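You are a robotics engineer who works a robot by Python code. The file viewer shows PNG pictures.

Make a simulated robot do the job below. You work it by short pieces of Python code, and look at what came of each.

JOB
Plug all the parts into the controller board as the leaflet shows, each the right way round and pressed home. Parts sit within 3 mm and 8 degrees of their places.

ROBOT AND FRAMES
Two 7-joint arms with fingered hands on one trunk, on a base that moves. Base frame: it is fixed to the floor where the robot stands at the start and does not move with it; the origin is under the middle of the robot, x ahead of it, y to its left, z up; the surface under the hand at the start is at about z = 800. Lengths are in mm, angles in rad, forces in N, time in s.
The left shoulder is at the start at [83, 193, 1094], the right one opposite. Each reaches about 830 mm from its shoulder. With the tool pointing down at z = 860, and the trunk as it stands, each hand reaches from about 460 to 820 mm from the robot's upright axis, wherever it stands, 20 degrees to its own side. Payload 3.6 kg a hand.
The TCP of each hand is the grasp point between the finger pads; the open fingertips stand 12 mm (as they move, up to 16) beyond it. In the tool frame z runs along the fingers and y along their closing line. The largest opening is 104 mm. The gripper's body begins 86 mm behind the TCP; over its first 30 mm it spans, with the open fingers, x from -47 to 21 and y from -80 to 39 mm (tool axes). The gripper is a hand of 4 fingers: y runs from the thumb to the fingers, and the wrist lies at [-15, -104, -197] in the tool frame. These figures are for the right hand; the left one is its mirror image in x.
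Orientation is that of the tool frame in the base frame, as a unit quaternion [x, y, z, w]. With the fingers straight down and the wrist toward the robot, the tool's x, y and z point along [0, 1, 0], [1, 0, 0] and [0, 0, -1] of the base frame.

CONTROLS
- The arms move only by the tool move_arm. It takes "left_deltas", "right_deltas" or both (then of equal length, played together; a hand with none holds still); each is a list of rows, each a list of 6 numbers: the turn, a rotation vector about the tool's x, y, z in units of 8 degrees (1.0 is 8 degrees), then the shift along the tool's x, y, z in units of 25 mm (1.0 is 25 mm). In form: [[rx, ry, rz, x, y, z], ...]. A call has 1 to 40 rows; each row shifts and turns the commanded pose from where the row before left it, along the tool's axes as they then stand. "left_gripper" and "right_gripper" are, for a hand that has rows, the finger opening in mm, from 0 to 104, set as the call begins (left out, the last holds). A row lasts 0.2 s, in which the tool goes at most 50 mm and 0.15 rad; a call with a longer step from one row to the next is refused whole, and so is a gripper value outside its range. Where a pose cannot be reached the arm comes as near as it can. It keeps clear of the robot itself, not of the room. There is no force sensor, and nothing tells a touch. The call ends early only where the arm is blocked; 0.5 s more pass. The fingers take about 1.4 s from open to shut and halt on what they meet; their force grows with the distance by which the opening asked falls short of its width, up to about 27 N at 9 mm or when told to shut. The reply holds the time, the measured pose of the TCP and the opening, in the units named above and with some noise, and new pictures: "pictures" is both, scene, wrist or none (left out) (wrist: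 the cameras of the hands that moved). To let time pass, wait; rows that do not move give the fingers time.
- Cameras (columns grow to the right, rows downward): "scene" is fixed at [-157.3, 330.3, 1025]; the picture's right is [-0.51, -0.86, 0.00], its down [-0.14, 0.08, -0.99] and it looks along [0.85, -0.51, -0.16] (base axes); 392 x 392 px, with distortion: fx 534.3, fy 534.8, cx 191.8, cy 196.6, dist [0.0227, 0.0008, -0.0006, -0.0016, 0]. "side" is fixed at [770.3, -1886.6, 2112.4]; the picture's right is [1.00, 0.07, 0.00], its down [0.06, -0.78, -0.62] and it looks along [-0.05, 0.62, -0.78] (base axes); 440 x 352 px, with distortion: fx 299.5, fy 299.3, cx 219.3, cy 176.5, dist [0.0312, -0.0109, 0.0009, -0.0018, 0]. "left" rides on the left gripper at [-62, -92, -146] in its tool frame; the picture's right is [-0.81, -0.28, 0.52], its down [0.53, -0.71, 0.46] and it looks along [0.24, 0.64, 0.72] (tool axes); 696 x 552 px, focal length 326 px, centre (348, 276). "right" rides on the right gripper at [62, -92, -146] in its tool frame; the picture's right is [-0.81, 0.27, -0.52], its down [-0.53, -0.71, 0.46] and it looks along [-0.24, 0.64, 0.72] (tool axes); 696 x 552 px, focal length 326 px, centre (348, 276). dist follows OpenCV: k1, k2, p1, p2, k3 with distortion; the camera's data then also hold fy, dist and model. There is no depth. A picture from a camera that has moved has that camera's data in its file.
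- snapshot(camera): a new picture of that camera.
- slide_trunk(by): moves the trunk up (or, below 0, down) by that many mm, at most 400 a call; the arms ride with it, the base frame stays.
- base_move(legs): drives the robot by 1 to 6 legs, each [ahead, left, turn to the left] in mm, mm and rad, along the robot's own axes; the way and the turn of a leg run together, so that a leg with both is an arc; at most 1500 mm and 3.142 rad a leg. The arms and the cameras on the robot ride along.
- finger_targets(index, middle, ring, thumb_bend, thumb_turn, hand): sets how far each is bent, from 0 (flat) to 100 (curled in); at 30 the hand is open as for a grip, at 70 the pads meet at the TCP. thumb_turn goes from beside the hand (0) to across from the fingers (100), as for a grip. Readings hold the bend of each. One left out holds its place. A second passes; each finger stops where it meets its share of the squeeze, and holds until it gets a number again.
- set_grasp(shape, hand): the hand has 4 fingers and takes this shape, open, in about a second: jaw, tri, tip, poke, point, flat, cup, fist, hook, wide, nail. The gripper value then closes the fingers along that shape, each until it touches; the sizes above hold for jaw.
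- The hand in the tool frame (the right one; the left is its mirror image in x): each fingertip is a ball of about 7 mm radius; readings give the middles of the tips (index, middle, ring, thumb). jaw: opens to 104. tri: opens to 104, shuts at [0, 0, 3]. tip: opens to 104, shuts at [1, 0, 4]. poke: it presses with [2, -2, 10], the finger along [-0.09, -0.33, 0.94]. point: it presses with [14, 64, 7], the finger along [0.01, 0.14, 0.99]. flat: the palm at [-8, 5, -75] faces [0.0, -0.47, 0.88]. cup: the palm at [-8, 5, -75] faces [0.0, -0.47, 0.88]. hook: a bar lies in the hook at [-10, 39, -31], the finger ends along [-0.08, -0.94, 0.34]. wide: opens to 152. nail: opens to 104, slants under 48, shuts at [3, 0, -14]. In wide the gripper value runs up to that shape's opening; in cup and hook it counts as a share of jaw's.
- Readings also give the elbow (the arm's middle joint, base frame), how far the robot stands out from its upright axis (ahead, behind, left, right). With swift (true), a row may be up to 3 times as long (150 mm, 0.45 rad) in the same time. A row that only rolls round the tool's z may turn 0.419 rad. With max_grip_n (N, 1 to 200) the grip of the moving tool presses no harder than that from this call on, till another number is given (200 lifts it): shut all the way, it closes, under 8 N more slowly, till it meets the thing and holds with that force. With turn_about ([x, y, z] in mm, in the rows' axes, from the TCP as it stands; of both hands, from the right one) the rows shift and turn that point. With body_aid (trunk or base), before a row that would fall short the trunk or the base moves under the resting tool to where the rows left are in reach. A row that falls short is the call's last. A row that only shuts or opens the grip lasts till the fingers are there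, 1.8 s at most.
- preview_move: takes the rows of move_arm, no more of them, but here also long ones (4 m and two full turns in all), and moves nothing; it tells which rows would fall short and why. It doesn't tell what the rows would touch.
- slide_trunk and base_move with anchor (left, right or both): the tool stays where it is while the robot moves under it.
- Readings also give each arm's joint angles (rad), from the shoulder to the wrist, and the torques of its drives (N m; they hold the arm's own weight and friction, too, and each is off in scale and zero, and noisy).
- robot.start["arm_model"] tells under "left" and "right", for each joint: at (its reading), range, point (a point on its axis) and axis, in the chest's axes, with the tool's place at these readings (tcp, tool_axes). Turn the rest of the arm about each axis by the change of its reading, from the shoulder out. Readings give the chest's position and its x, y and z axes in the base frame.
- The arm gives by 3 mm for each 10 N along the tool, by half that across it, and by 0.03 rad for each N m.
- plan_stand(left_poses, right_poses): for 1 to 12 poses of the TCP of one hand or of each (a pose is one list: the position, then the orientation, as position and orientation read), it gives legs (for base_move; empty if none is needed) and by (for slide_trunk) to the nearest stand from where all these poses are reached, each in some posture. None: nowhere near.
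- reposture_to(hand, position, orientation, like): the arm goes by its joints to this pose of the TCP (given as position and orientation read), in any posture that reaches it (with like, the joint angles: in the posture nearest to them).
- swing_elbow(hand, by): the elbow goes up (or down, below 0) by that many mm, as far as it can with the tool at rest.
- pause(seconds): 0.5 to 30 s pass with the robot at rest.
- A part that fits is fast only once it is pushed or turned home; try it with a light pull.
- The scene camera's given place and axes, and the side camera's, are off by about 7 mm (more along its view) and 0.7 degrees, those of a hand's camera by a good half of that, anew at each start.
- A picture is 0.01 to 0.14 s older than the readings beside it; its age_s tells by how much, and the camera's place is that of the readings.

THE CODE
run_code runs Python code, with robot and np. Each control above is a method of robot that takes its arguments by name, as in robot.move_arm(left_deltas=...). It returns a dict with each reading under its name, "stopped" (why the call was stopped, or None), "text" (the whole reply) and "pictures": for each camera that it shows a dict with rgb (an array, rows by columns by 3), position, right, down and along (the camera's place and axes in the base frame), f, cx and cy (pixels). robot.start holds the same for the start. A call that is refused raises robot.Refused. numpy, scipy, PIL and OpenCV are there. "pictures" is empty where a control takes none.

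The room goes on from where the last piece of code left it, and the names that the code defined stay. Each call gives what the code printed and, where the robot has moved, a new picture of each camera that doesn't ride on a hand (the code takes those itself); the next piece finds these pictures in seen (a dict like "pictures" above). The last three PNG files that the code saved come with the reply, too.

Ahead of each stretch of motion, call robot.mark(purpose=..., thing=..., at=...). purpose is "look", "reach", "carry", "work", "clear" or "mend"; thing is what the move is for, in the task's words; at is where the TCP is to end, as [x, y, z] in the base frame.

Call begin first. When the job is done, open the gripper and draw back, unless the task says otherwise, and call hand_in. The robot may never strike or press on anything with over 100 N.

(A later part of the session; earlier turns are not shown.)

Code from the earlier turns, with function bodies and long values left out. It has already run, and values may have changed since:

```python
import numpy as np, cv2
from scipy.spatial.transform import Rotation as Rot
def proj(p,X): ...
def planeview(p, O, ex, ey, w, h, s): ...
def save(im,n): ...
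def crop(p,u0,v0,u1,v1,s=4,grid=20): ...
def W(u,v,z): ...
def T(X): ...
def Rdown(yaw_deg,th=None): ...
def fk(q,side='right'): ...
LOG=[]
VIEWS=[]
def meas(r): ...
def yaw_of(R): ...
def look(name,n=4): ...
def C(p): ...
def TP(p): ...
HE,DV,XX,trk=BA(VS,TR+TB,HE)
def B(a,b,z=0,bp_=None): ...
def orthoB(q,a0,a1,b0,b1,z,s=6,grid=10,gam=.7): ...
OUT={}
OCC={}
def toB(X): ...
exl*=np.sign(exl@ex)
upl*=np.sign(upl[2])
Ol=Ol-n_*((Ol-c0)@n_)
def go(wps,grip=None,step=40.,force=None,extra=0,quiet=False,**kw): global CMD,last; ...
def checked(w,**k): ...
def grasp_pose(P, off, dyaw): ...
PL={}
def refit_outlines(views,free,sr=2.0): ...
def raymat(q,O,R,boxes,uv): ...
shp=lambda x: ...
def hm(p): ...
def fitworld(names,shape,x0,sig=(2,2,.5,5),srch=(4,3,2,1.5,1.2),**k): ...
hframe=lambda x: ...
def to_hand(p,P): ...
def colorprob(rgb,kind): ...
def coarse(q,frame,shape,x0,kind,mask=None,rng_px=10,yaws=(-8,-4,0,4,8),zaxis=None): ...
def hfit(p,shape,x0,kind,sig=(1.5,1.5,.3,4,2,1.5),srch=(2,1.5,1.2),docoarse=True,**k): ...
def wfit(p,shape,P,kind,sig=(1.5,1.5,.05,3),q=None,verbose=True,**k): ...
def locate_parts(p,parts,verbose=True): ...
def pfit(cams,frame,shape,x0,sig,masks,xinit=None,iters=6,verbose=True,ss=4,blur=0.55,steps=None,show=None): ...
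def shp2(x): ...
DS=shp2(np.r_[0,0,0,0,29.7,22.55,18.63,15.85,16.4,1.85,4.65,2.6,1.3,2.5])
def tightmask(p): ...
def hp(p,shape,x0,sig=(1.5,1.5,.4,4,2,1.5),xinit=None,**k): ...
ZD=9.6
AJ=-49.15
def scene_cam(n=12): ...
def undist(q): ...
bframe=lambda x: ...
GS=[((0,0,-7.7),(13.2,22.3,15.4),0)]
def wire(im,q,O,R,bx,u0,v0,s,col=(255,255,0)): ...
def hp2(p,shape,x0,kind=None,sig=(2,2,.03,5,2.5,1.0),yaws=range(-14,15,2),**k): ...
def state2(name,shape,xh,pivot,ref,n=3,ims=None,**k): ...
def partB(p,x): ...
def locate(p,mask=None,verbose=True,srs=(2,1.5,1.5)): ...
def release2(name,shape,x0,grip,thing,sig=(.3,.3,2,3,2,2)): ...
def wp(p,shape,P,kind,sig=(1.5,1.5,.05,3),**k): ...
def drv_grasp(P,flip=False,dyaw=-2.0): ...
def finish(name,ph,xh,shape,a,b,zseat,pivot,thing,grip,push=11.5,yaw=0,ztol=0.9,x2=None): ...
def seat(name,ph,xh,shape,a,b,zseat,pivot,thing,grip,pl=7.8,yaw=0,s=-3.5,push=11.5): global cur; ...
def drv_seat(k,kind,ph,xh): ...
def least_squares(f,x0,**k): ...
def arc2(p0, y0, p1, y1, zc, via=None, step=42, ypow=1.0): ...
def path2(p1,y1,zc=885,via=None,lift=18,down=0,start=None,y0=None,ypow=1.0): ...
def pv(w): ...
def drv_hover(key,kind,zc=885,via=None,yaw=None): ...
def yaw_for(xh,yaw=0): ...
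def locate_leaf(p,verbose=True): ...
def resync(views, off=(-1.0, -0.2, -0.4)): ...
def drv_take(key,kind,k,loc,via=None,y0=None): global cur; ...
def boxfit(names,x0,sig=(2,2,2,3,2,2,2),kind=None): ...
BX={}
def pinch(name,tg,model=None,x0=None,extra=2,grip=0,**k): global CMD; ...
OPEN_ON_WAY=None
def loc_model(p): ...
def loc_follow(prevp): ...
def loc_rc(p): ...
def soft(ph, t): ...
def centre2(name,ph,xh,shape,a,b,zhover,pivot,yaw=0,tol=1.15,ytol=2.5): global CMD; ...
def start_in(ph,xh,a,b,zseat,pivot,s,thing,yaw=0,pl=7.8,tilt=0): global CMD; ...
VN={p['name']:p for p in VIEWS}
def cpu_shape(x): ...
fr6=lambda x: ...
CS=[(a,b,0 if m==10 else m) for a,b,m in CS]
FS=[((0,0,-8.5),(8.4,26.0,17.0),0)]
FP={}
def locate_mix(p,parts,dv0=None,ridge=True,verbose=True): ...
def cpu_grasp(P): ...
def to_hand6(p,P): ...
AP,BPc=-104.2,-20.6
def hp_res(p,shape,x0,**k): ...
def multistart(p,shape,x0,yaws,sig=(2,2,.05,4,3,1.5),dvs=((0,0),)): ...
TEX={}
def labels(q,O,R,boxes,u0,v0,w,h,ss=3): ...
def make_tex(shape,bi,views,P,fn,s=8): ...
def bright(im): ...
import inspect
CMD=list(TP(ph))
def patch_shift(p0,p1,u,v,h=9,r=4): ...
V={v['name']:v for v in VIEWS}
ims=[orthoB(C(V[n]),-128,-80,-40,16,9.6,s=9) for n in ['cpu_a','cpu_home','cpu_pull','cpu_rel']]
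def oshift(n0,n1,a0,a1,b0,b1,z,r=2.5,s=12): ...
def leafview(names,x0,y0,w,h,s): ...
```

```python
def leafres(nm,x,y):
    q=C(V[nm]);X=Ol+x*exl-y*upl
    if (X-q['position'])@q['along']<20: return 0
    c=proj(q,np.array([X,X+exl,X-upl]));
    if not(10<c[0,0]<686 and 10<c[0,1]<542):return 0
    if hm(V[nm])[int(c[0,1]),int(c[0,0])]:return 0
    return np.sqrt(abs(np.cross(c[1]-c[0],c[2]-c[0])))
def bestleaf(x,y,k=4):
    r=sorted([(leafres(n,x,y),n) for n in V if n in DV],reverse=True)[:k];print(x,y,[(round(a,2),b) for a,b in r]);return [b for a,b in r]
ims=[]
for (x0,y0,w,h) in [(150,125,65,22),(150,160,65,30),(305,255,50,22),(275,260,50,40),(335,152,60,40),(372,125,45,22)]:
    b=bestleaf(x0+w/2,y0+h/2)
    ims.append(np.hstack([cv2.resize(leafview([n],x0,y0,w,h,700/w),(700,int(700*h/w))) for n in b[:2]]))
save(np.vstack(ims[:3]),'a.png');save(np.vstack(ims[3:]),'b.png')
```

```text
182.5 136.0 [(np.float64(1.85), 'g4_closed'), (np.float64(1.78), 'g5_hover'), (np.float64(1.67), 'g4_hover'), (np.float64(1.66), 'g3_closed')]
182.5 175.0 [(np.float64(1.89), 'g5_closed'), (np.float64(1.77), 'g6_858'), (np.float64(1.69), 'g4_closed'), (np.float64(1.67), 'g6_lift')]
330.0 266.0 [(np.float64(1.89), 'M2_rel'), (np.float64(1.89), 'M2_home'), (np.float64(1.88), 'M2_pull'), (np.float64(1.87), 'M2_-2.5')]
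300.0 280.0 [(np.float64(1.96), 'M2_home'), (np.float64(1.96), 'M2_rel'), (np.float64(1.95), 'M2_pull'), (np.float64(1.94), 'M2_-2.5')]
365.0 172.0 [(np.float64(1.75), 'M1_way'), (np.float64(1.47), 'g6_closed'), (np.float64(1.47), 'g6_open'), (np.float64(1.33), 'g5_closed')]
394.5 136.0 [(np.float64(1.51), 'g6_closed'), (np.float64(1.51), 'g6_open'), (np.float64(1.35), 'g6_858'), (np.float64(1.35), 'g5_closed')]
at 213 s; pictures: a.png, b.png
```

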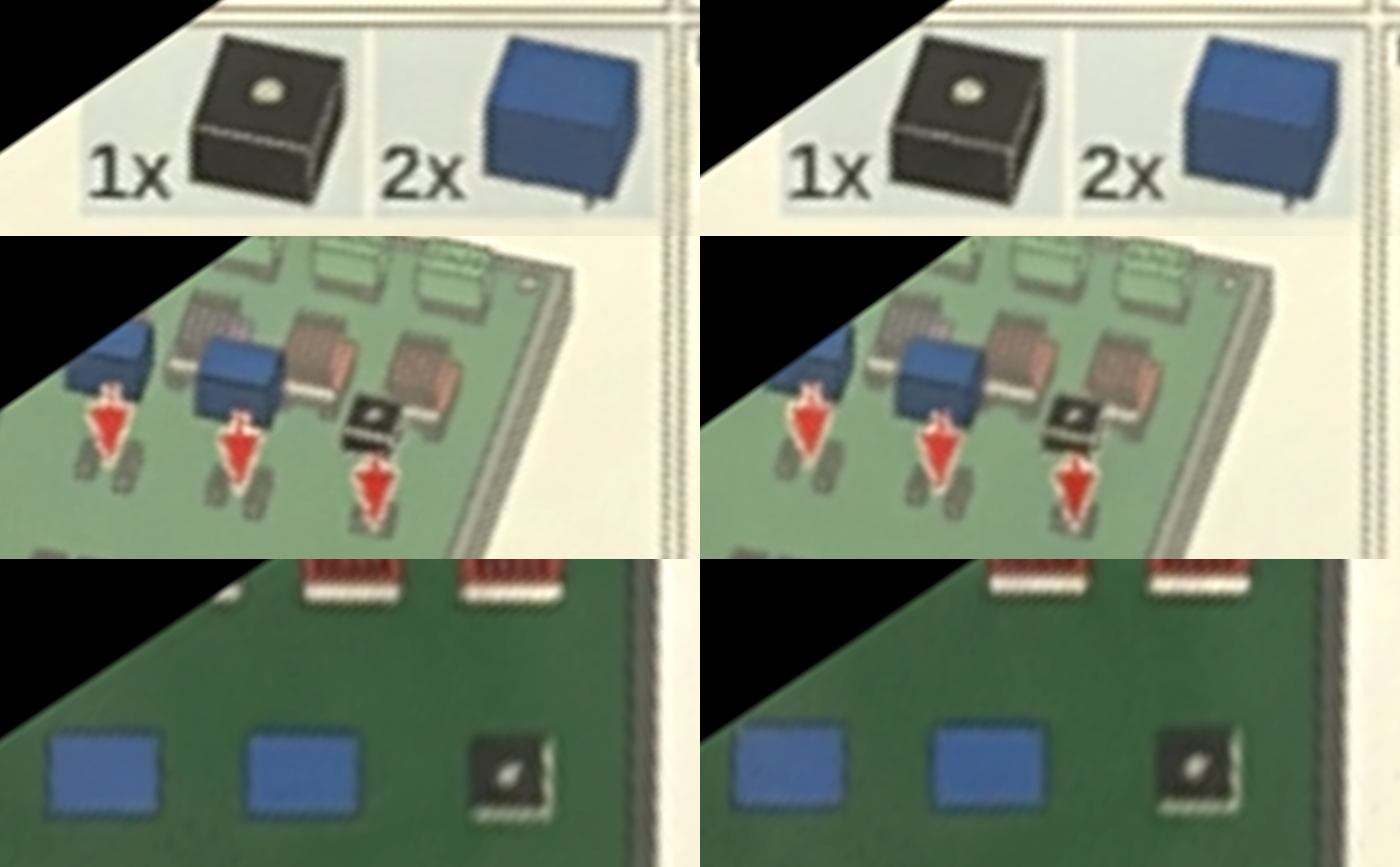

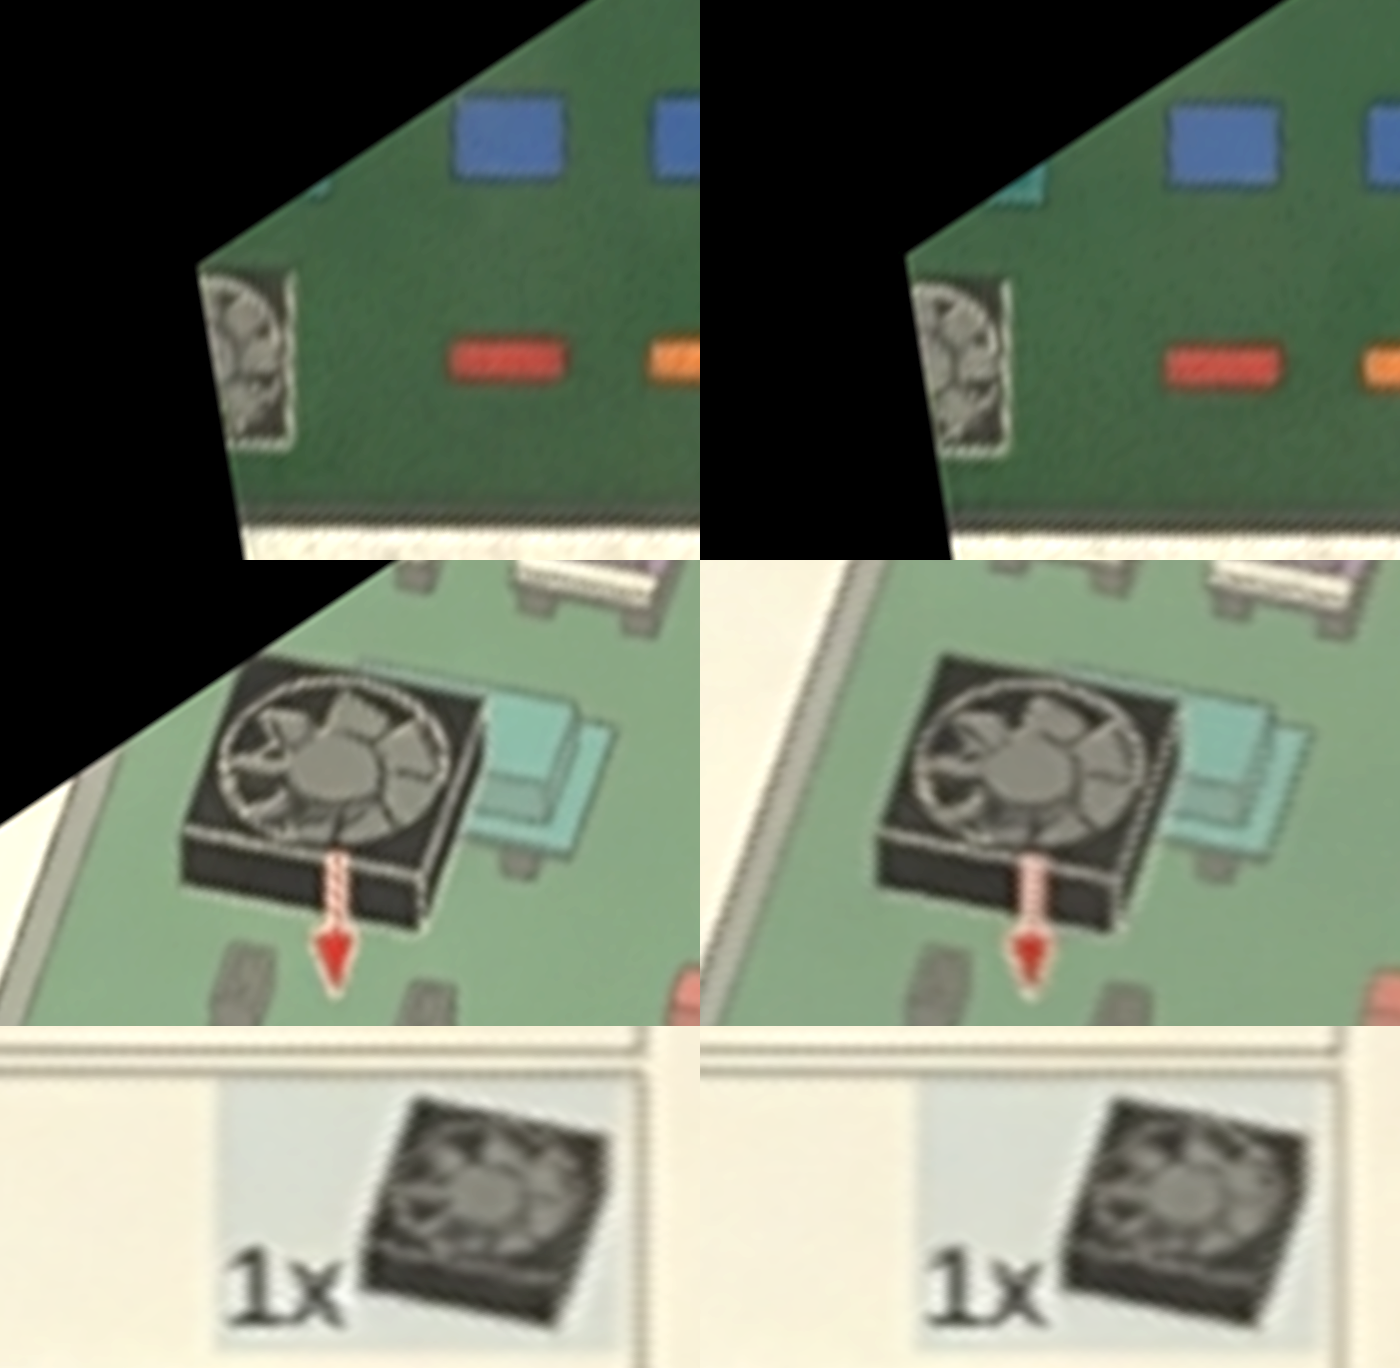

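```python
def viewres(nm,X):
    q=C(V[nm])
    if (X-q['position'])@q['along']<20: return 0
    c=proj(q,X)
    if not(22<c[0]<674 and 22<c[1]<530):return 0
    if hm(V[nm])[max(0,int(c[1])-6):int(c[1])+6,max(0,int(c[0])-6):int(c[0])+6].any():return 0
    return q['f']/((X-q['position'])@q['along'])
def bestviews(X,k=6,skip=()):
    r=sorted([(viewres(n,X),n) for n in V if n in DV and n not in skip],reverse=True);out=[];ps=[]
    for a,b in r:
        if a<=0:break
        pos=C(V[b])['position']
        if all(np.linalg.norm(pos-o)>25 for o in ps):out.append(b);ps.append(pos)
        if len(out)==k:break
    return out
def facing(nm,X,size=50,px=340,gam=.55):
    q=C(V[nm]);d=X-q['position'];d/=np.linalg.norm(d);ex=np.cross(d,[0,0,1.]);ex/=np.linalg.norm(ex);ey=np.cross(d,ex)
    im=planeview(q,X-size/2*ex-size/2*ey,ex,ey,size,size,px/size+1e-6)[:px,:px];im=(255*(im/255.)**gam).astype(np.uint8).copy()
    dT=T(d);cv2.putText(im,'%s az%.0f el%.0f'%(nm,np.degrees(np.arctan2(dT[1],dT[0])),np.degrees(np.arcsin(-d[2]))),(3,14),0,.45,(255,0,255),1);return im
rows=[]
for X,sz in [(W(446.4,-122.8,826),55),(W(446.7,-180.9,826),55),(W(447,-237.9,821),40),(W(427.2,-333.2,822),75)]:
    b=bestviews(X,4);print(b);r=[facing(n,X,sz) for n in b];r+=[np.zeros_like(r[0])]*(4-len(r));rows.append(np.hstack(r))
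save(np.vstack(rows),'a.png')
rows=[]
for X,sz in [(B(-104.2,-90.8,5),36),(B(-104.2,-184.6,5),30),(B(-155.2,-20.8,5),55)]:
    b=bestviews(X,4);print(b);r=[facing(n,X,sz) for n in b];r+=[np.zeros_like(r[0])]*(4-len(r));rows.append(np.hstack(r))
save(np.vstack(rows),'b.png')
```

```text
['rC_open', 'rA_open', 'rA_hover', 'rB_open']
['rA_open', 'rA_hover', 'rB_open', 'rB_hover']
['rA_open', 'rA_hover', 'rB_hover', 'R0']
['pB_open2', 'rB_open', 'pB_hover', 'rB_hover']
['J6_home', 'J5_home', 'J4_home', 'J3_home']
['J6_home', 'J5_home', 'J4_home', 'J3_home']
['cpu_home', 'cpu_over', 'cpu_open', 'cpu_hover']
at 213 s; pictures: a.png, b.png
```

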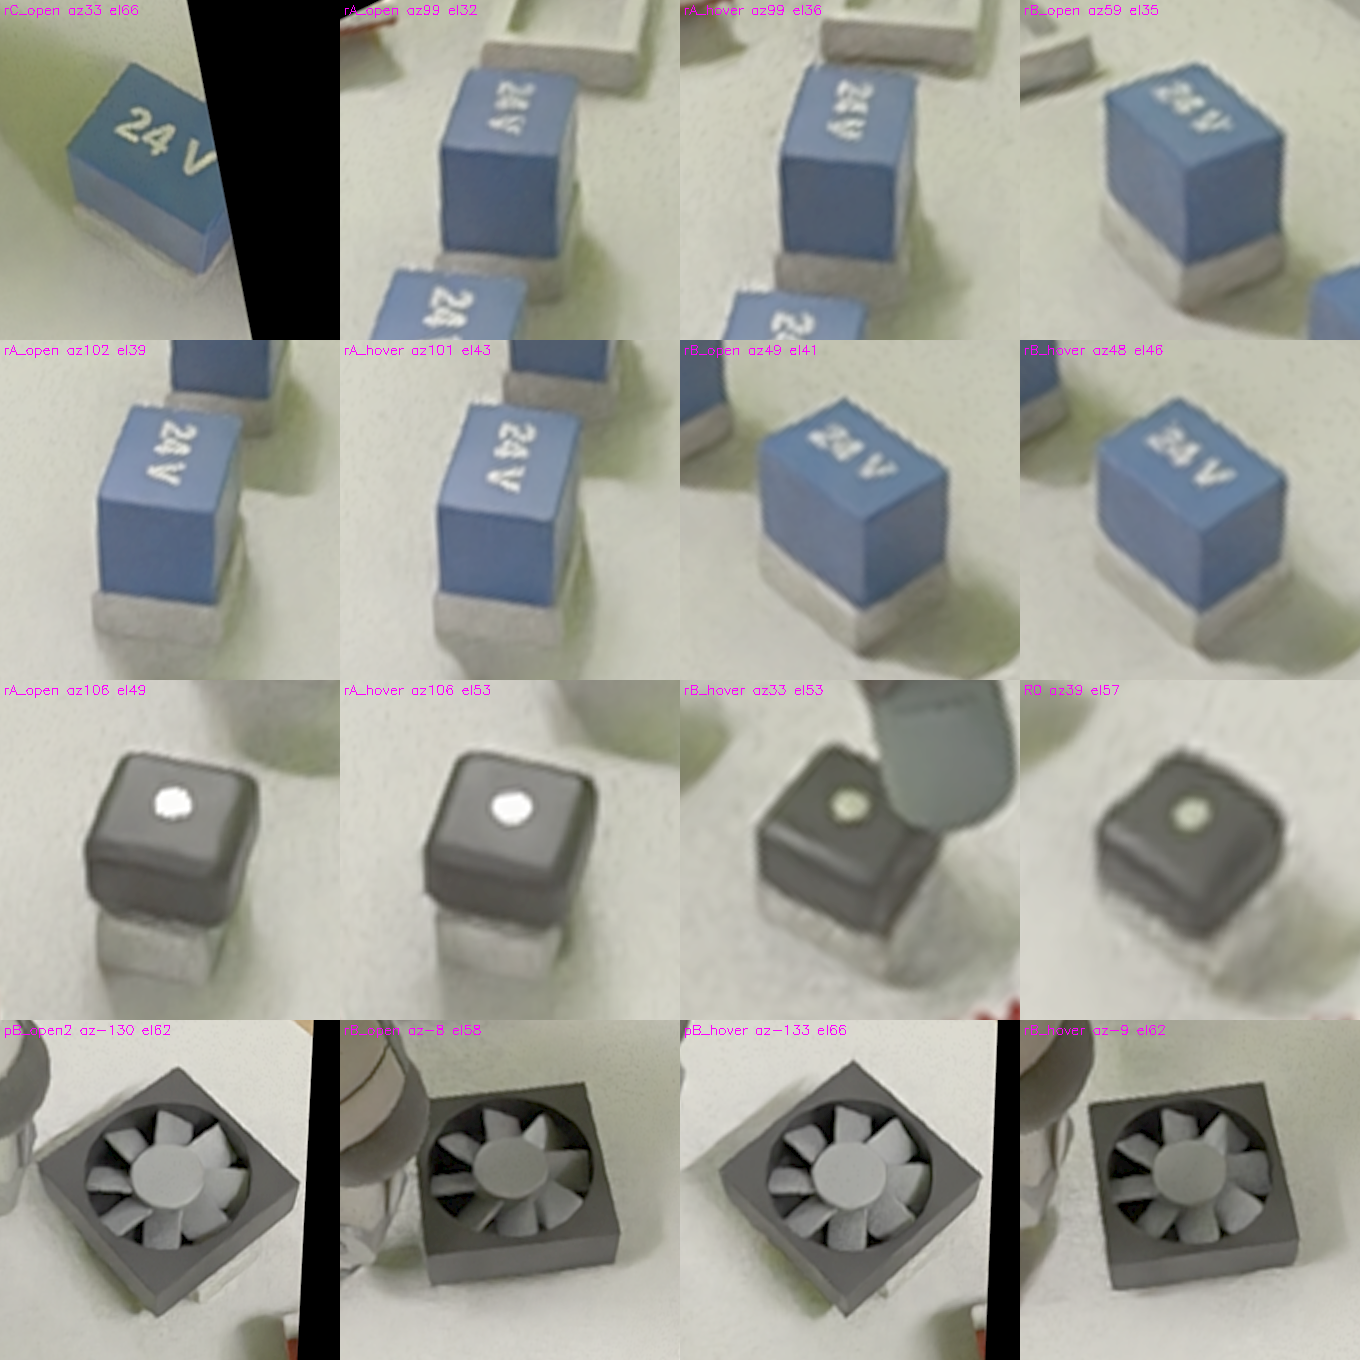

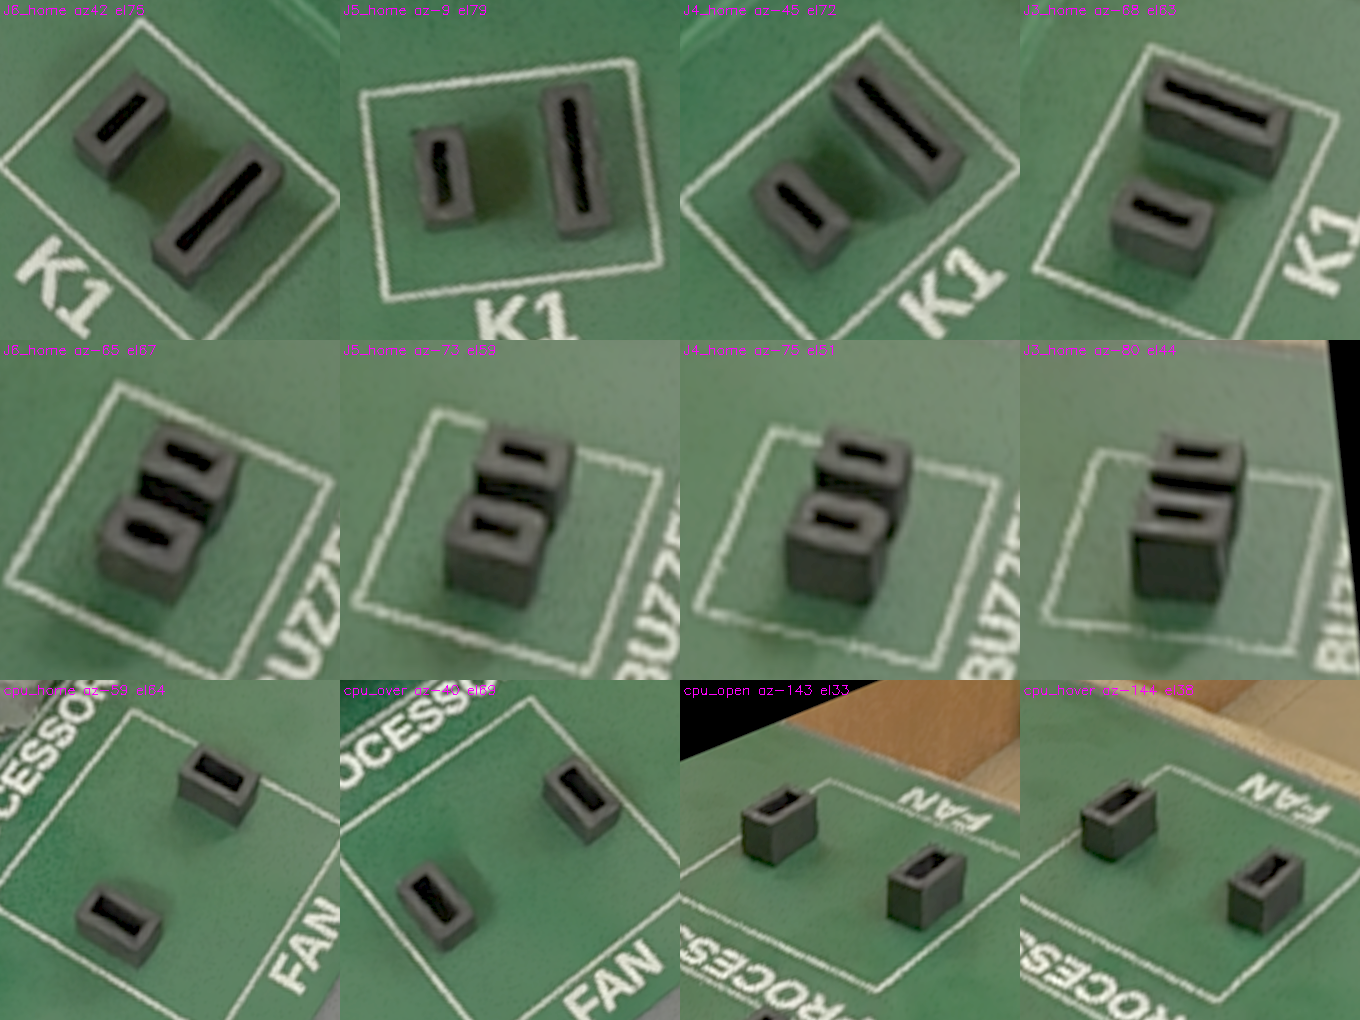

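```python
print(TEX.keys() if isinstance(TEX,dict) else TEX); print(FS,GS)
qs=undist(scene_cam(60))
im=crop(qs,300,195,365,230,18,grid=5);im=(255*(im/255.)**.7).astype(np.uint8)
im2=im.copy()
def sockbox(a,b,la,lb): return ((a,b,4),(la,lb,8),0)
O,R=bframe([0,0,0,0,0,0])
qq=dict(qs);qq['cx']=qs['cx']-1.0;qq['cy']=qs['cy']-.7
wire(im2,qq,O,R,[sockbox(AP,-.6,19,5.7),sockbox(AP,-40.6,25,5.7),sockbox(-155.3,-5.7,12,6.5),sockbox(-155.3,-35.7,12,6.5),sockbox(-48.5,8.5,25,6)],300,195,18,(255,0,255))
O,R=bframe([AP,BPc,ZD,0,0,0]);wire(im2,qq,O,R,CS,300,195,18)
save(np.vstack([im,im2]),'b.png')
l=robot.snapshot(camera='left')['pictures']['left'];save(l['rgb'],'a.png')
```

```text
dict_keys([140017686673152])
[((0, 0, -8.5), (8.4, 26.0, 17.0), 0)] [((0, 0, -7.7), (13.2, 22.3, 15.4), 0)]
at 213 s; pictures: b.png, a.png
```

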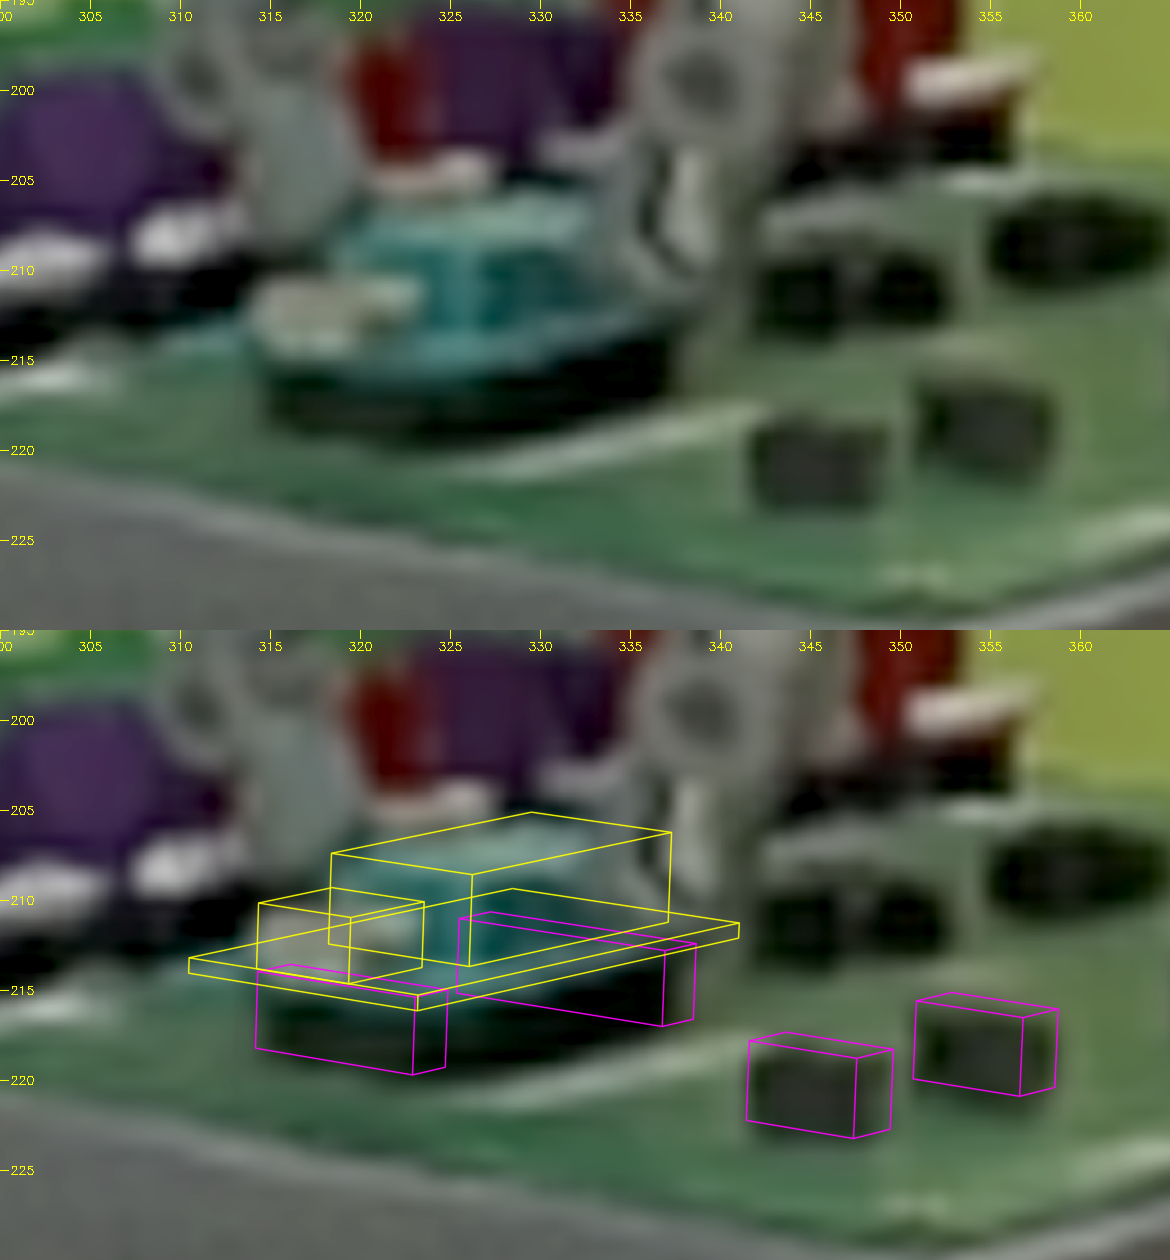

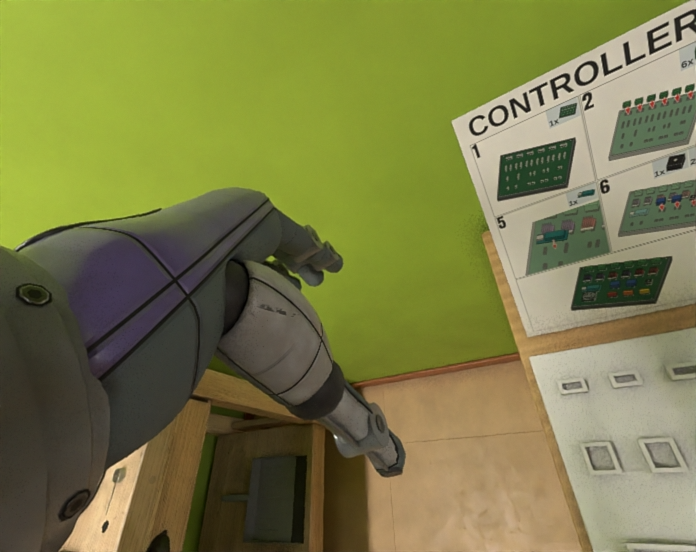

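```python
RS=[((0,0,-9.9),(18.4,25.1,19.8),0)]
RP={k:np.r_[BX[k][:3],0.2] for k in('K_r','K_l')}
def box_grasp(P,depth=3.0,dyaw=-3.0,du=-1.5): return grasp_pose(P[:4],(du,0.5,depth),dyaw)
def box_hover(key,P,thing,grip,zc=885,via=None,h=28,**k):
    tg=box_grasp(P,**k)
    robot.mark(purpose='reach',thing=thing,at=tg[0].tolist())
    checked(path2(tg[0]+[0,0,h],yaw_of(tg[1]),zc,via),grip=grip)
    p=look(key+'_hover',5);VN[p['name']]=p;V[p['name']]=p;return p
print(OPEN_ON_WAY)
resync([V['cpu_rel']])
tg=box_grasp(RP['K_r'])
pv(path2(tg[0]+[0,0,28],yaw_of(tg[1]),885,None))
```

```text
None
12 right hand would fall short: row 5, 6, 7, 8, 9, 10, 11 (row 5: joint 4 at its end (1 is at the shoulder); short by 20.0 mm and 0.0 rad; another posture of the arm reaches the last pose; with body_aid the robot looks for a place from which the rows are in reach)
at 213 s; pictures: scene, side
```

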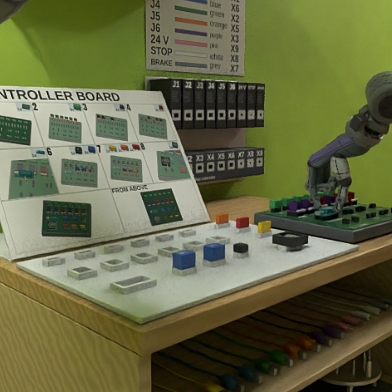

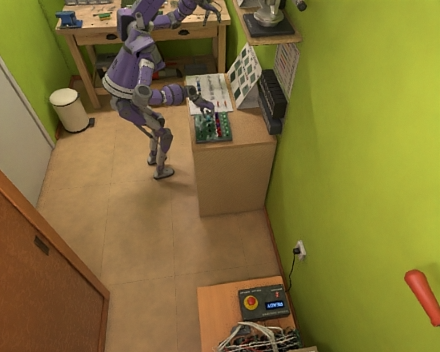

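```python
print(last['right_joint angles'],last['right_elbow'] if 'right_elbow' in last else [k for k in last])
for nm,P in [('K_r',RP['K_r']),('K_l',RP['K_l']),('buz',BX['buz']),('fan',BX['fan'])]:
    tg=box_grasp(P)
    for via,zc in [((500,-340),880),((530,-330),880),((560,-300),880)]:
        print(nm,via,end=' ');pv(path2(tg[0]+[0,0,28],yaw_of(tg[1]),zc,via)+[(tg[0],tg[1],20)])
```

```text
[2.307, 2.157, -2.255, 2.279, 0.639, -0.845, 0.813] [249.1, -592.8, 1123.2]
K_r (500, -340) 14 right hand would fall short: row 9, 10 (row 9: joint 4 at its end (1 is at the shoulder); short by 39.0 mm and 0.0 rad; another posture of the arm reaches the last pose; with body_aid the robot looks for a place from which the rows are in reach)
K_r (530, -330) 14 every row is in reach
K_r (560, -300) 15 every row is in reach
K_l (500, -340) 15 every row is in reach
K_l (530, -330) 16 every row is in reach
K_l (560, -300) 16 every row is in reach
buz (500, -340) 13 right hand would fall short: row 8, 9, 10 (row 8: joint 4 at its end (1 is at the shoulder); short by 20.0 mm and 0.0 rad; another posture of the arm reaches the last pose; with body_aid the robot looks for a place from which the rows are in reach)
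buz (530, -330) 14 right hand would fall short: row 10, 11 (row 10: joint 4 at its end (1 is at the shoulder); short by 10.0 mm and 0.0 rad; another posture of the arm reaches the last pose; with body_aid the robot looks for a place from which the rows are in reach)
buz (560, -300) 15 right hand would fall short: row 12 (row 12: joint 4 at its end (1 is at the shoulder); short by 20.0 mm and 0.0 rad; another posture of the arm reaches the last pose; with body_aid the robot looks for a place from which the rows are in reach)
fan (500, -340) 12 right hand would fall short: row 7, 8, 9 (row 7: joint 4 at its end (1 is at the shoulder); short by 6.0 mm and 0.0 rad; the last pose is in reach with the trunk moved by 50.0 mm; with body_aid the robot looks for a place from which the rows are in reach)
fan (530, -330) 13 right hand would fall short: row 9, 10 (row 9: joint 4 at its end (1 is at the shoulder); short by 38.0 mm and 0.0 rad; the last pose is in reach with the trunk moved by 50.0 mm; with body_aid the robot looks for a place from which the rows are in reach)
fan (560, -300) 15 right hand would fall short: row 11, 12 (row 11: joint 4 at its end (1 is at the shoulder); short by 40.0 mm and 0.0 rad; the last pose is in reach with the trunk moved by 50.0 mm; with body_aid the robot looks for a place from which the rows are in reach)
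at 213 s; pictures: scene, side
```

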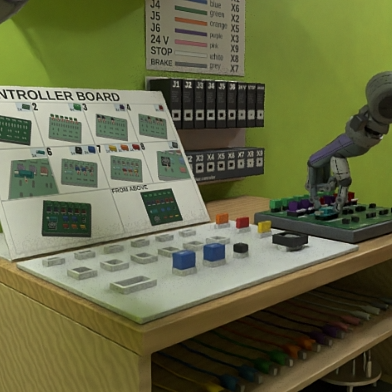

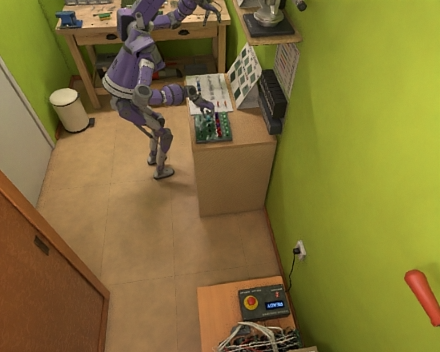

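```python
print(last['text'])
am=robot.start['arm_model']['right']
print(str(am)[:1500])
poses=[]
for P in [RP['K_r'],RP['K_l'],BX['buz'],BX['fan'],FP['Fo']]:
    tg=box_grasp(P);poses.append((tg[0]+[0,0,45]).tolist()+Rot.from_matrix(tg[1]).as_quat().tolist())
for a,b in [(-104,-185),(-155,-183),(-155,-21)]:
    poses.append(B(a,b,55).tolist()+Rot.from_matrix(Rdown(-3)).as_quat().tolist())
print(robot.plan_stand(right_poses=poses)['text'])
```

```text
time_s: 213.3
left_position: [547.5, 212.5, 1145.8]
left_orientation: [0.501, 0.865, 0.001, 0.002]
left_gripper_width: 103.7
left_shape: jaw
left_bend: [30.0, 30.0, 30.0, 30.0, 97.0]
left_fingertips: [[-5.6, 57.9, 3.3], [11.1, 59.1, 5.0], [28.1, 60.0, 0.2], [0.5, -58.3, 2.5]]
left_joint angles: [1.794, 0.298, -0.649, 1.656, 0.668, -2.007, 0.726]
left_joint torques: [19.02, -0.92, 4.12, 2.14, -0.67, 0.57, 0.22]
left_elbow: [270.2, 262.5, 1134.7]
right_position: [577.0, -401.8, 849.1]
right_orientation: [0.646, 0.763, -0.011, 0.021]
right_gripper_width: 28.0
right_shape: tip
right_bend: [59.0, 94.0, 96.0, 59.0, 100.0]
right_fingertips: [[0.6, 20.6, 4.3], [-8.8, -3.6, -49.3], [-25.7, -6.6, -56.1], [-1.0, -21.3, 2.3]]
right_joint angles: [2.307, 2.157, -2.255, 2.279, 0.639, -0.845, 0.813]
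right_joint torques: [-0.6, -2.8, 5.8, 2.49, -0.32, 0.51, 0.09]
right_elbow: [249.1, -592.8, 1123.2]
right joints allow a turn about the tool's z of: [1.92, -0.524]
trunk travel left (down, up): [-415.0, 121.0]
robot x, y, heading: [83.3, -147.5, 0.52]
stands out: [658.0, 260.0, 340.0, 548.0]
chest position: [127.6, -126.7, 1193.5]
chest axes: [[0.7745, 0.4436, -0.4509], [-0.497, 0.8677, 0.0], [0.3913, 0.2241, 0.8926]]
{'at': [1.07495, 2.08829, -0.29967, 2.05896, 1.8792, -0.95609, 0.34854], 'range': [[-1.15192, 2.96706], [-0.40143, 2.56563], [-2.56563, 2.56563], [0.03491, 2.51327], [-2.86234, 2.86234], [-2.00713, 2.00713], [-3.00197, 3.00197]], 'point': [[20.0, -124.6, 0.0], [20.0, -192.6, 0.0], [-20.7, -274.0, 22.0], [-95.9, -468.0, 94.4], [-23.7, -466.7, 158.6], [133.9, -412.1, 261.2], [185.6, -412.1, 242.4]], 'axis': [[0.0, -1.0, 0.0], [-0.4758, 0.0, -0.8796], [-0.4352, -0.869, 0.2354], [-0.5899, 0.4727, 0.6546], [0.8048, 0.2786, 0.524], [0.1168, -0.9401, 0.3204], [0.9396, 0.0001, -0.3424]], 'slides': [False, False, False, False, False, False, False], 'tcp': [328.9, -397.1, 152.6], 'tool_axes': [[0.0001, 1.0, 0.0006], [0.8389, -0.0004, 0.5443], [0.5443, 0.0004, -0.8389]]}
legs: []
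by: 100.0
at 213 s; pictures: scene, side
```

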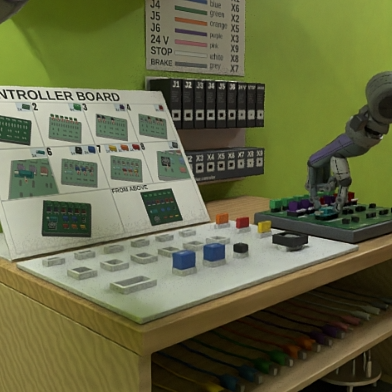

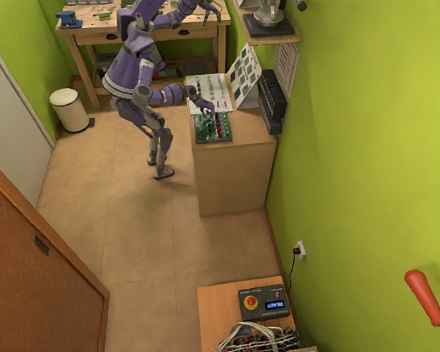

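```python
s0=robot.start
print(s0['chest position'],s0['chest axes'],s0.get('trunk travel left (down, up)'))
def dist_sw(q):
    p,R,pts,axs=fk(q);w=p+R@np.array([-15,-104,-197.]);return np.linalg.norm(w-np.array([20,-192.6,0]))
q=np.array(last['right_joint angles'])
for j4 in (2.0,2.2,2.279,2.4,2.45,2.513):
    q2=q.copy();q2[3]=j4;print(j4,round(dist_sw(q2)))
Cr=np.array(last['chest axes']).T;S=np.array(last['chest position'])+Cr@np.array([20,-192.6,0]);print('shoulder',T(S).round())
for nm,P in [('K_r',RP['K_r']),('K_l',RP['K_l']),('buz',BX['buz']),('fan',BX['fan']),('mid',[455,-400,885,0]),('mid2',[440,-420,885,0]),('FAN',np.r_[T(B(-155,-21,40)),-1]),('F1',np.r_[T(B(-155,-91,40)),-1]),('F3',np.r_[T(B(-155,-183,40)),-1])]:
    tg=box_grasp(np.array(P,float));w=tg[0]+tg[1]@np.array([-15,-104,-197.])
    print(nm,T(w).round(),[round(np.linalg.norm(w+[0,0,h]-S)) for h in(0,45)],[round(np.linalg.norm(w+[0,0,h]-S-[0,0,100])) for h in(0,45)])
print([(i,l[2]['chest position'],l[2]['chest axes'][2],l[2]['trunk travel left (down, up)']) for i,l in enumerate(LOG) if i%25==0])
```

```text
[65.7, -0.8, 1105.3] [[0.8388, 0.0, -0.5444], [0.0, 1.0, 0.0], [0.5444, 0.0, 0.8388]] [-325.0, 211.0]
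2.0 374
2.2 325
2.279 305
2.4 273
2.45 260
2.513 242
shoulder [ 174. -329. 1184.]
K_r [ 344. -191. 1031.] [267, 244] [335, 302]
K_l [ 343. -133. 1031.] [301, 280] [362, 332]
buz [ 344. -247. 1023.] [248, 222] [323, 287]
fan [ 324. -344. 1025.] [219, 189] [300, 262]
mid [ 352. -410. 1079.] [222, 205] [284, 253]
mid2 [ 337. -430. 1079.] [219, 201] [281, 250]
FAN [ 320. -516. 1060.] [269, 251] [327, 298]
F1 [ 319. -586. 1060.] [321, 306] [371, 346]
F3 [ 317. -678. 1060.] [398, 386] [439, 418]
[(0, [127.3, -126.0, 1192.3], [0.3931, 0.2251, 0.8915], [-415.0, 121.0]), (25, [127.5, -126.7, 1191.2], [0.393, 0.2256, 0.8914], [-415.0, 121.0]), (50, [128.4, -126.4, 1192.6], [0.3934, 0.2253, 0.8913], [-415.0, 121.0]), (75, [124.8, -126.4, 1192.0], [0.3905, 0.2253, 0.8926], [-415.0, 121.0]), (100, [126.8, -126.1, 1191.3], [0.3941, 0.2257, 0.8909], [-415.0, 121.0]), (125, [127.7, -126.5, 1193.4], [0.3915, 0.2243, 0.8924], [-415.0, 121.0])]
at 213 s; pictures: none, as the robot has not moved
```

```python
robot.mark(purpose='clear',thing='processor',at=(CMD[0]+[0,0,100]).tolist())
r=robot.slide_trunk(by=100);last=r;print(r['text'])
pm,Rm=meas(r);print(pm,CMD[0],np.degrees(Rot.from_matrix(CMD[1].T@Rm).as_rotvec()))
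CMD=[CMD[0]+[0,0,100],CMD[1]]
p=look('trunk_up',6);V[p['name']]=p;locate(p)
print(T(TP(p)[0]),T(pm),T(CMD[0]))
save(p['rgb'],'a.png')
save(orthoB(C(p),-185,-80,-215,20,9.6,s=5),'b.png')
```

```text
time_s: 215.1
left_position: [547.2, 213.1, 1243.1]
left_orientation: [0.502, 0.865, -0.002, -0.003]
left_gripper_width: 103.7
left_shape: jaw
left_bend: [30.0, 30.0, 30.0, 30.0, 97.0]
left_fingertips: [[-5.6, 57.9, 3.3], [11.1, 59.1, 5.0], [28.1, 60.0, 0.2], [0.5, -58.3, 2.5]]
left_joint angles: [1.504, 0.187, -0.555, 1.445, 0.494, -1.92, 0.548]
left_joint torques: [20.23, -1.45, 4.42, 3.66, -0.72, 0.55, 0.26]
left_elbow: [249.3, 215.7, 1233.6]
right_position: [574.3, -401.5, 947.6]
right_orientation: [0.646, 0.763, -0.012, 0.021]
right_gripper_width: 28.0
right_shape: tip
right_bend: [59.0, 93.0, 95.0, 59.0, 100.0]
right_fingertips: [[0.6, 20.6, 4.3], [-8.8, -3.6, -49.3], [-25.7, -6.6, -56.1], [-1.0, -21.3, 2.3]]
right_joint angles: [1.239, 1.817, -1.705, 2.171, 0.443, -0.674, 1.368]
right_joint torques: [3.27, 7.99, 5.65, 1.42, -0.29, 0.09, 0.03]
right_elbow: [317.4, -597.1, 1314.0]
trunk travel left (down, up): [-515.0, 21.0]
robot x, y, heading: [83.3, -147.5, 0.52]
stands out: [658.0, 260.0, 306.0, 568.0]
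chest position: [86.7, -150.8, 1298.1]
chest axes: [[0.8492, 0.4864, -0.2056], [-0.497, 0.8677, 0.0], [0.1784, 0.1022, 0.9786]]
[ 574.3 -401.5  947.6] [ 575.16994404 -401.64732043  849.14061001] [ 0.30936528 -0.05562168  0.13513891]
loc trunk_up dv [-0.88 -0.43 -0.25 -0.16  0.18  0.01] n 366 / 386 med 0.13 TCP_B [-101.39  -24.12  120.41] rot [-0.39 -2.74  1.13]
[ 477.22833798 -512.27488691  946.14869831] [ 477.37905986 -512.96391023  947.6       ] [ 478.19879547 -513.29031411  949.14061001]
at 215 s; pictures: scene, side, a.png, b.png
```

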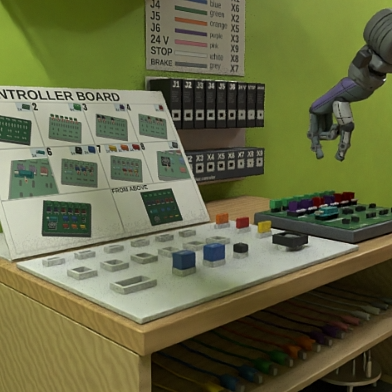

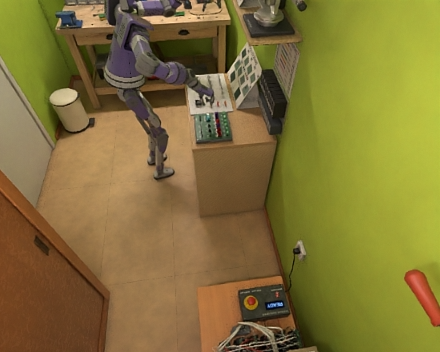

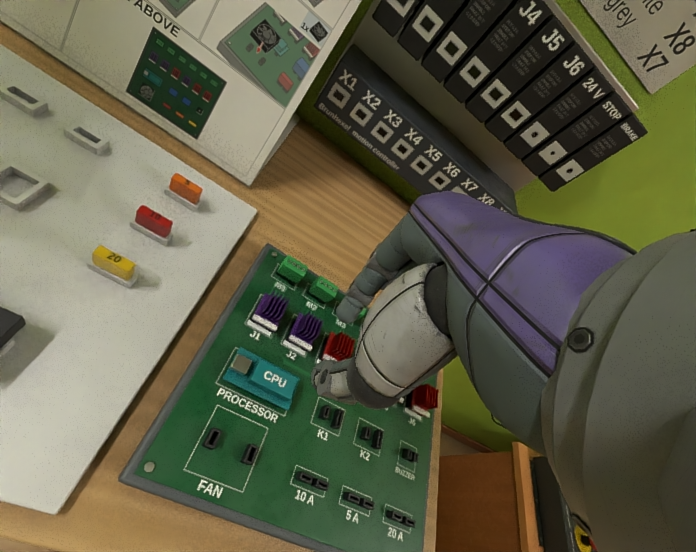

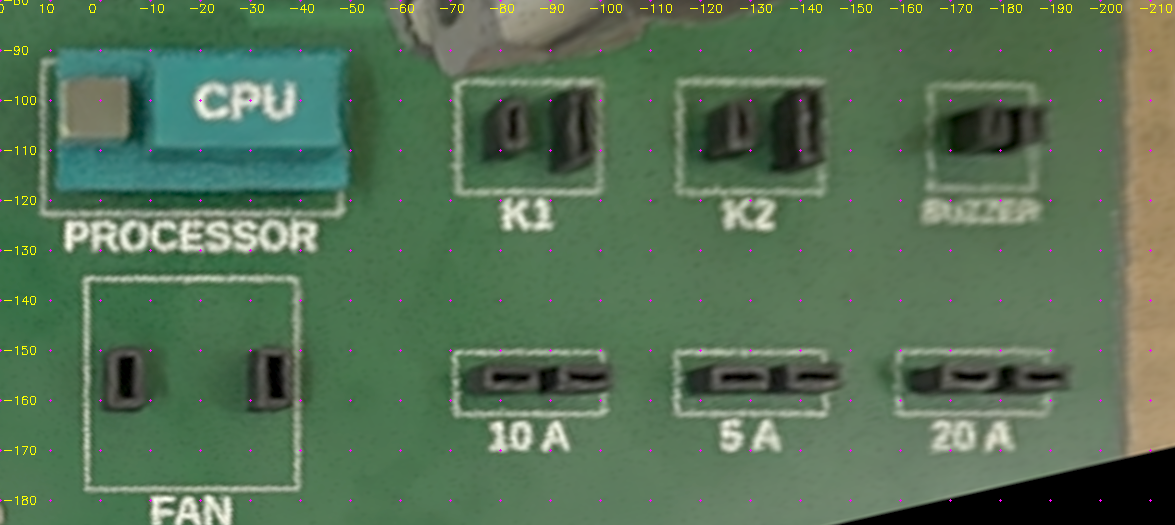

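```python
OUT['F1']=[-155.23,-90.69,12.8,30.5];OUT['F2']=[-155.23,-136.7,12.8,30.5];OUT['F3']=[-155.23,-182.7,12.8,30.5]
OCC['sF2']=[-155,-136.7,7,27,0,7.7];OCC['sF3']=[-155,-182.7,7,27,0,7.7];OCC['sFa']=[-155.2,-5.7,12,6.5,0,7.7];OCC['sFb']=[-155.2,-35.7,12,6.5,0,7.7]
vs=[V[n] for n in ['trunk_up','cpu_rel','cpu_home','cpu_over2','cpu_c0']]
for it in range(2): refit_outlines(vs,['F1','F2','F3','FAN'],2.0 if it==0 else 1.3)
for k in ['F1','F2','F3','FAN','PROC']:print(k,np.round(OUT[k],2))
for n in ['trunk_up','cpu_rel']: locate(V[n])
for z in (8.6,9.6,10.6,11.6):
    print(z,'corner',oshift('cpu_rel','trunk_up',-120,-111,0,10,z-.5,s=16),'| text',oshift('cpu_rel','trunk_up',-109,-99,-34,-15,z+9.5,s=16),'| usb',oshift('cpu_rel','trunk_up',-111,-97,-6,9,z+6.8,s=16))
print('board',oshift('cpu_rel','trunk_up',-132,-123,-15,5,0,s=16),oshift('cpu_rel','trunk_up',-100,-86,8,16,0,s=16))
x=pfit([C(V['cpu_rel']),C(V['trunk_up'])],bframe,lambda x:CS,[AP,BPc,ZD,0,0,0],(1,1,2,3,2,2),[tightmask(V['cpu_rel']),tightmask(V['trunk_up'])])
```

```text
[-0.02 -0.17 -0.29 -0.  ] {('F1', -1, 0): np.float64(-0.06), ('F1', 0, 1): np.float64(0.07), ('F1', 1, 0): np.float64(-0.16), ('F2', -1, 0): np.float64(-0.01), ('F2', 0, 1): np.float64(0.09), ('F2', 1, 0): np.float64(-0.17), ('F3', -1, 0): np.float64(0.02), ('F3', 0, 1): np.float64(0.23), ('F3', 1, 0): np.float64(-0.06), ('FAN', -1, 0): np.float64(-0.3), ('FAN', 0, -1): np.float64(0.19), ('FAN', 0, 1): np.float64(0.03), ('FAN', 1, 0): np.float64(-0.06)} 0.06441563395889525
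[-0.02 -0.   -0.05  0.  ] {('F1', -1, 0): np.float64(-0.0), ('F1', 0, 1): np.float64(-0.0), ('F1', 1, 0): np.float64(-0.0), ('F2', -1, 0): np.float64(-0.0), ('F2', 0, 1): np.float64(0.0), ('F2', 1, 0): np.float64(0.0), ('F3', -1, 0): np.float64(-0.0), ('F3', 0, 1): np.float64(0.01), ('F3', 1, 0): np.float64(0.01), ('FAN', -1, 0): np.float64(-0.01), ('FAN', 0, -1): np.float64(-0.0), ('FAN', 0, 1): np.float64(-0.0), ('FAN', 1, 0): np.float64(-0.0)} 0.06317169550460043
F1 [-155.34  -90.66   12.7    30.56]
F2 [-155.32 -136.65   12.65   30.59]
F3 [-155.25 -182.58   12.73   30.74]
FAN [-155.43  -20.71   43.73   43.68]
PROC [-104.27  -20.69   31.74   61.76]
loc trunk_up dv [-1.56 -0.79  0.01 -0.07  0.07  0.01] n 435 / 458 med 0.08 TCP_B [-101.82  -24.16  120.78] rot [-0.51 -2.67  1.13]
loc cpu_rel dv [-1.45  0.17 -1.4  -0.11 -0.13  0.06] n 326 / 314 med 0.06 TCP_B [-101.18  -24.39   23.16] rot [-0.8  -2.69  1.22]
8.6 corner da -0.12 db -0.00 cc 0.93 | text da -0.44 db 0.31 cc 0.96 | usb da 0.25 db 0.19 cc 0.90
9.6 corner da -0.00 db -0.12 cc 0.93 | text da -0.19 db 0.12 cc 0.96 | usb da 0.50 db 0.06 cc 0.92
10.6 corner da 0.19 db -0.19 cc 0.93 | text da 0.06 db -0.06 cc 0.96 | usb da 0.75 db -0.06 cc 0.93
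11.6 corner da 0.31 db -0.25 cc 0.92 | text da 0.31 db -0.25 cc 0.96 | usb da 0.94 db -0.19 cc 0.93
board da -0.06 db 0.06 cc 0.96 da -0.12 db -0.00 cc 0.93
pfit [-104.23  -20.26   10.63    0.37    0.7    -1.1 ] sd [0.05 0.04 0.07 0.13 0.21 0.24] res [6.6 7.1] it 5
at 215 s; pictures: none, as the robot has not moved
```

```python
CMD=list(TP(V['trunk_up']))
tg=box_grasp(RP['K_r'])
robot.mark(purpose='reach',thing='relay',at=tg[0].tolist())
w=arc2(CMD[0],yaw_of(CMD[1]),tg[0]+[0,0,28],yaw_of(tg[1]),925)
print([T(a[0]).round().tolist() for a in w])
checked(w,grip=31)
p=look('K_r_hover',6);V[p['name']]=p
locate_leaf(p)
save(p['rgb'],'a.png')
x,i1=wp(p,RS,RP['K_r'],'blue');save(i1,'b.png')
```

```text
[[476.0, -506.0, 938.0], [474.0, -477.0, 933.0], [470.0, -437.0, 930.0], [467.0, -396.0, 928.0], [463.0, -356.0, 926.0], [460.0, -315.0, 923.0], [456.0, -274.0, 918.0], [453.0, -234.0, 912.0], [449.0, -196.0, 898.0], [448.0, -182.0, 874.0], [448.0, -182.0, 862.0]]
t 217.7 T [ 451.  -182.   864.4] yaw -3.2 m-c [ 2.8 -0.5  2.3] w 30.8 elbow [ 381. -464. 1153.] stopped None
leaf K_r_hover dv [ 0.62  0.42  0.38  0.01 -0.01  0.03] n 75 med 0.03 TCP [ 451.01 -182.15  863.74] -cmd [ 2.8  -0.64  1.66]
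pfit [ 446.42 -184.13  837.08   -0.65] sd [0.06 0.19 0.05 0.41] res [8.7] it 5
at 218 s; pictures: scene, side, a.png, b.png
```

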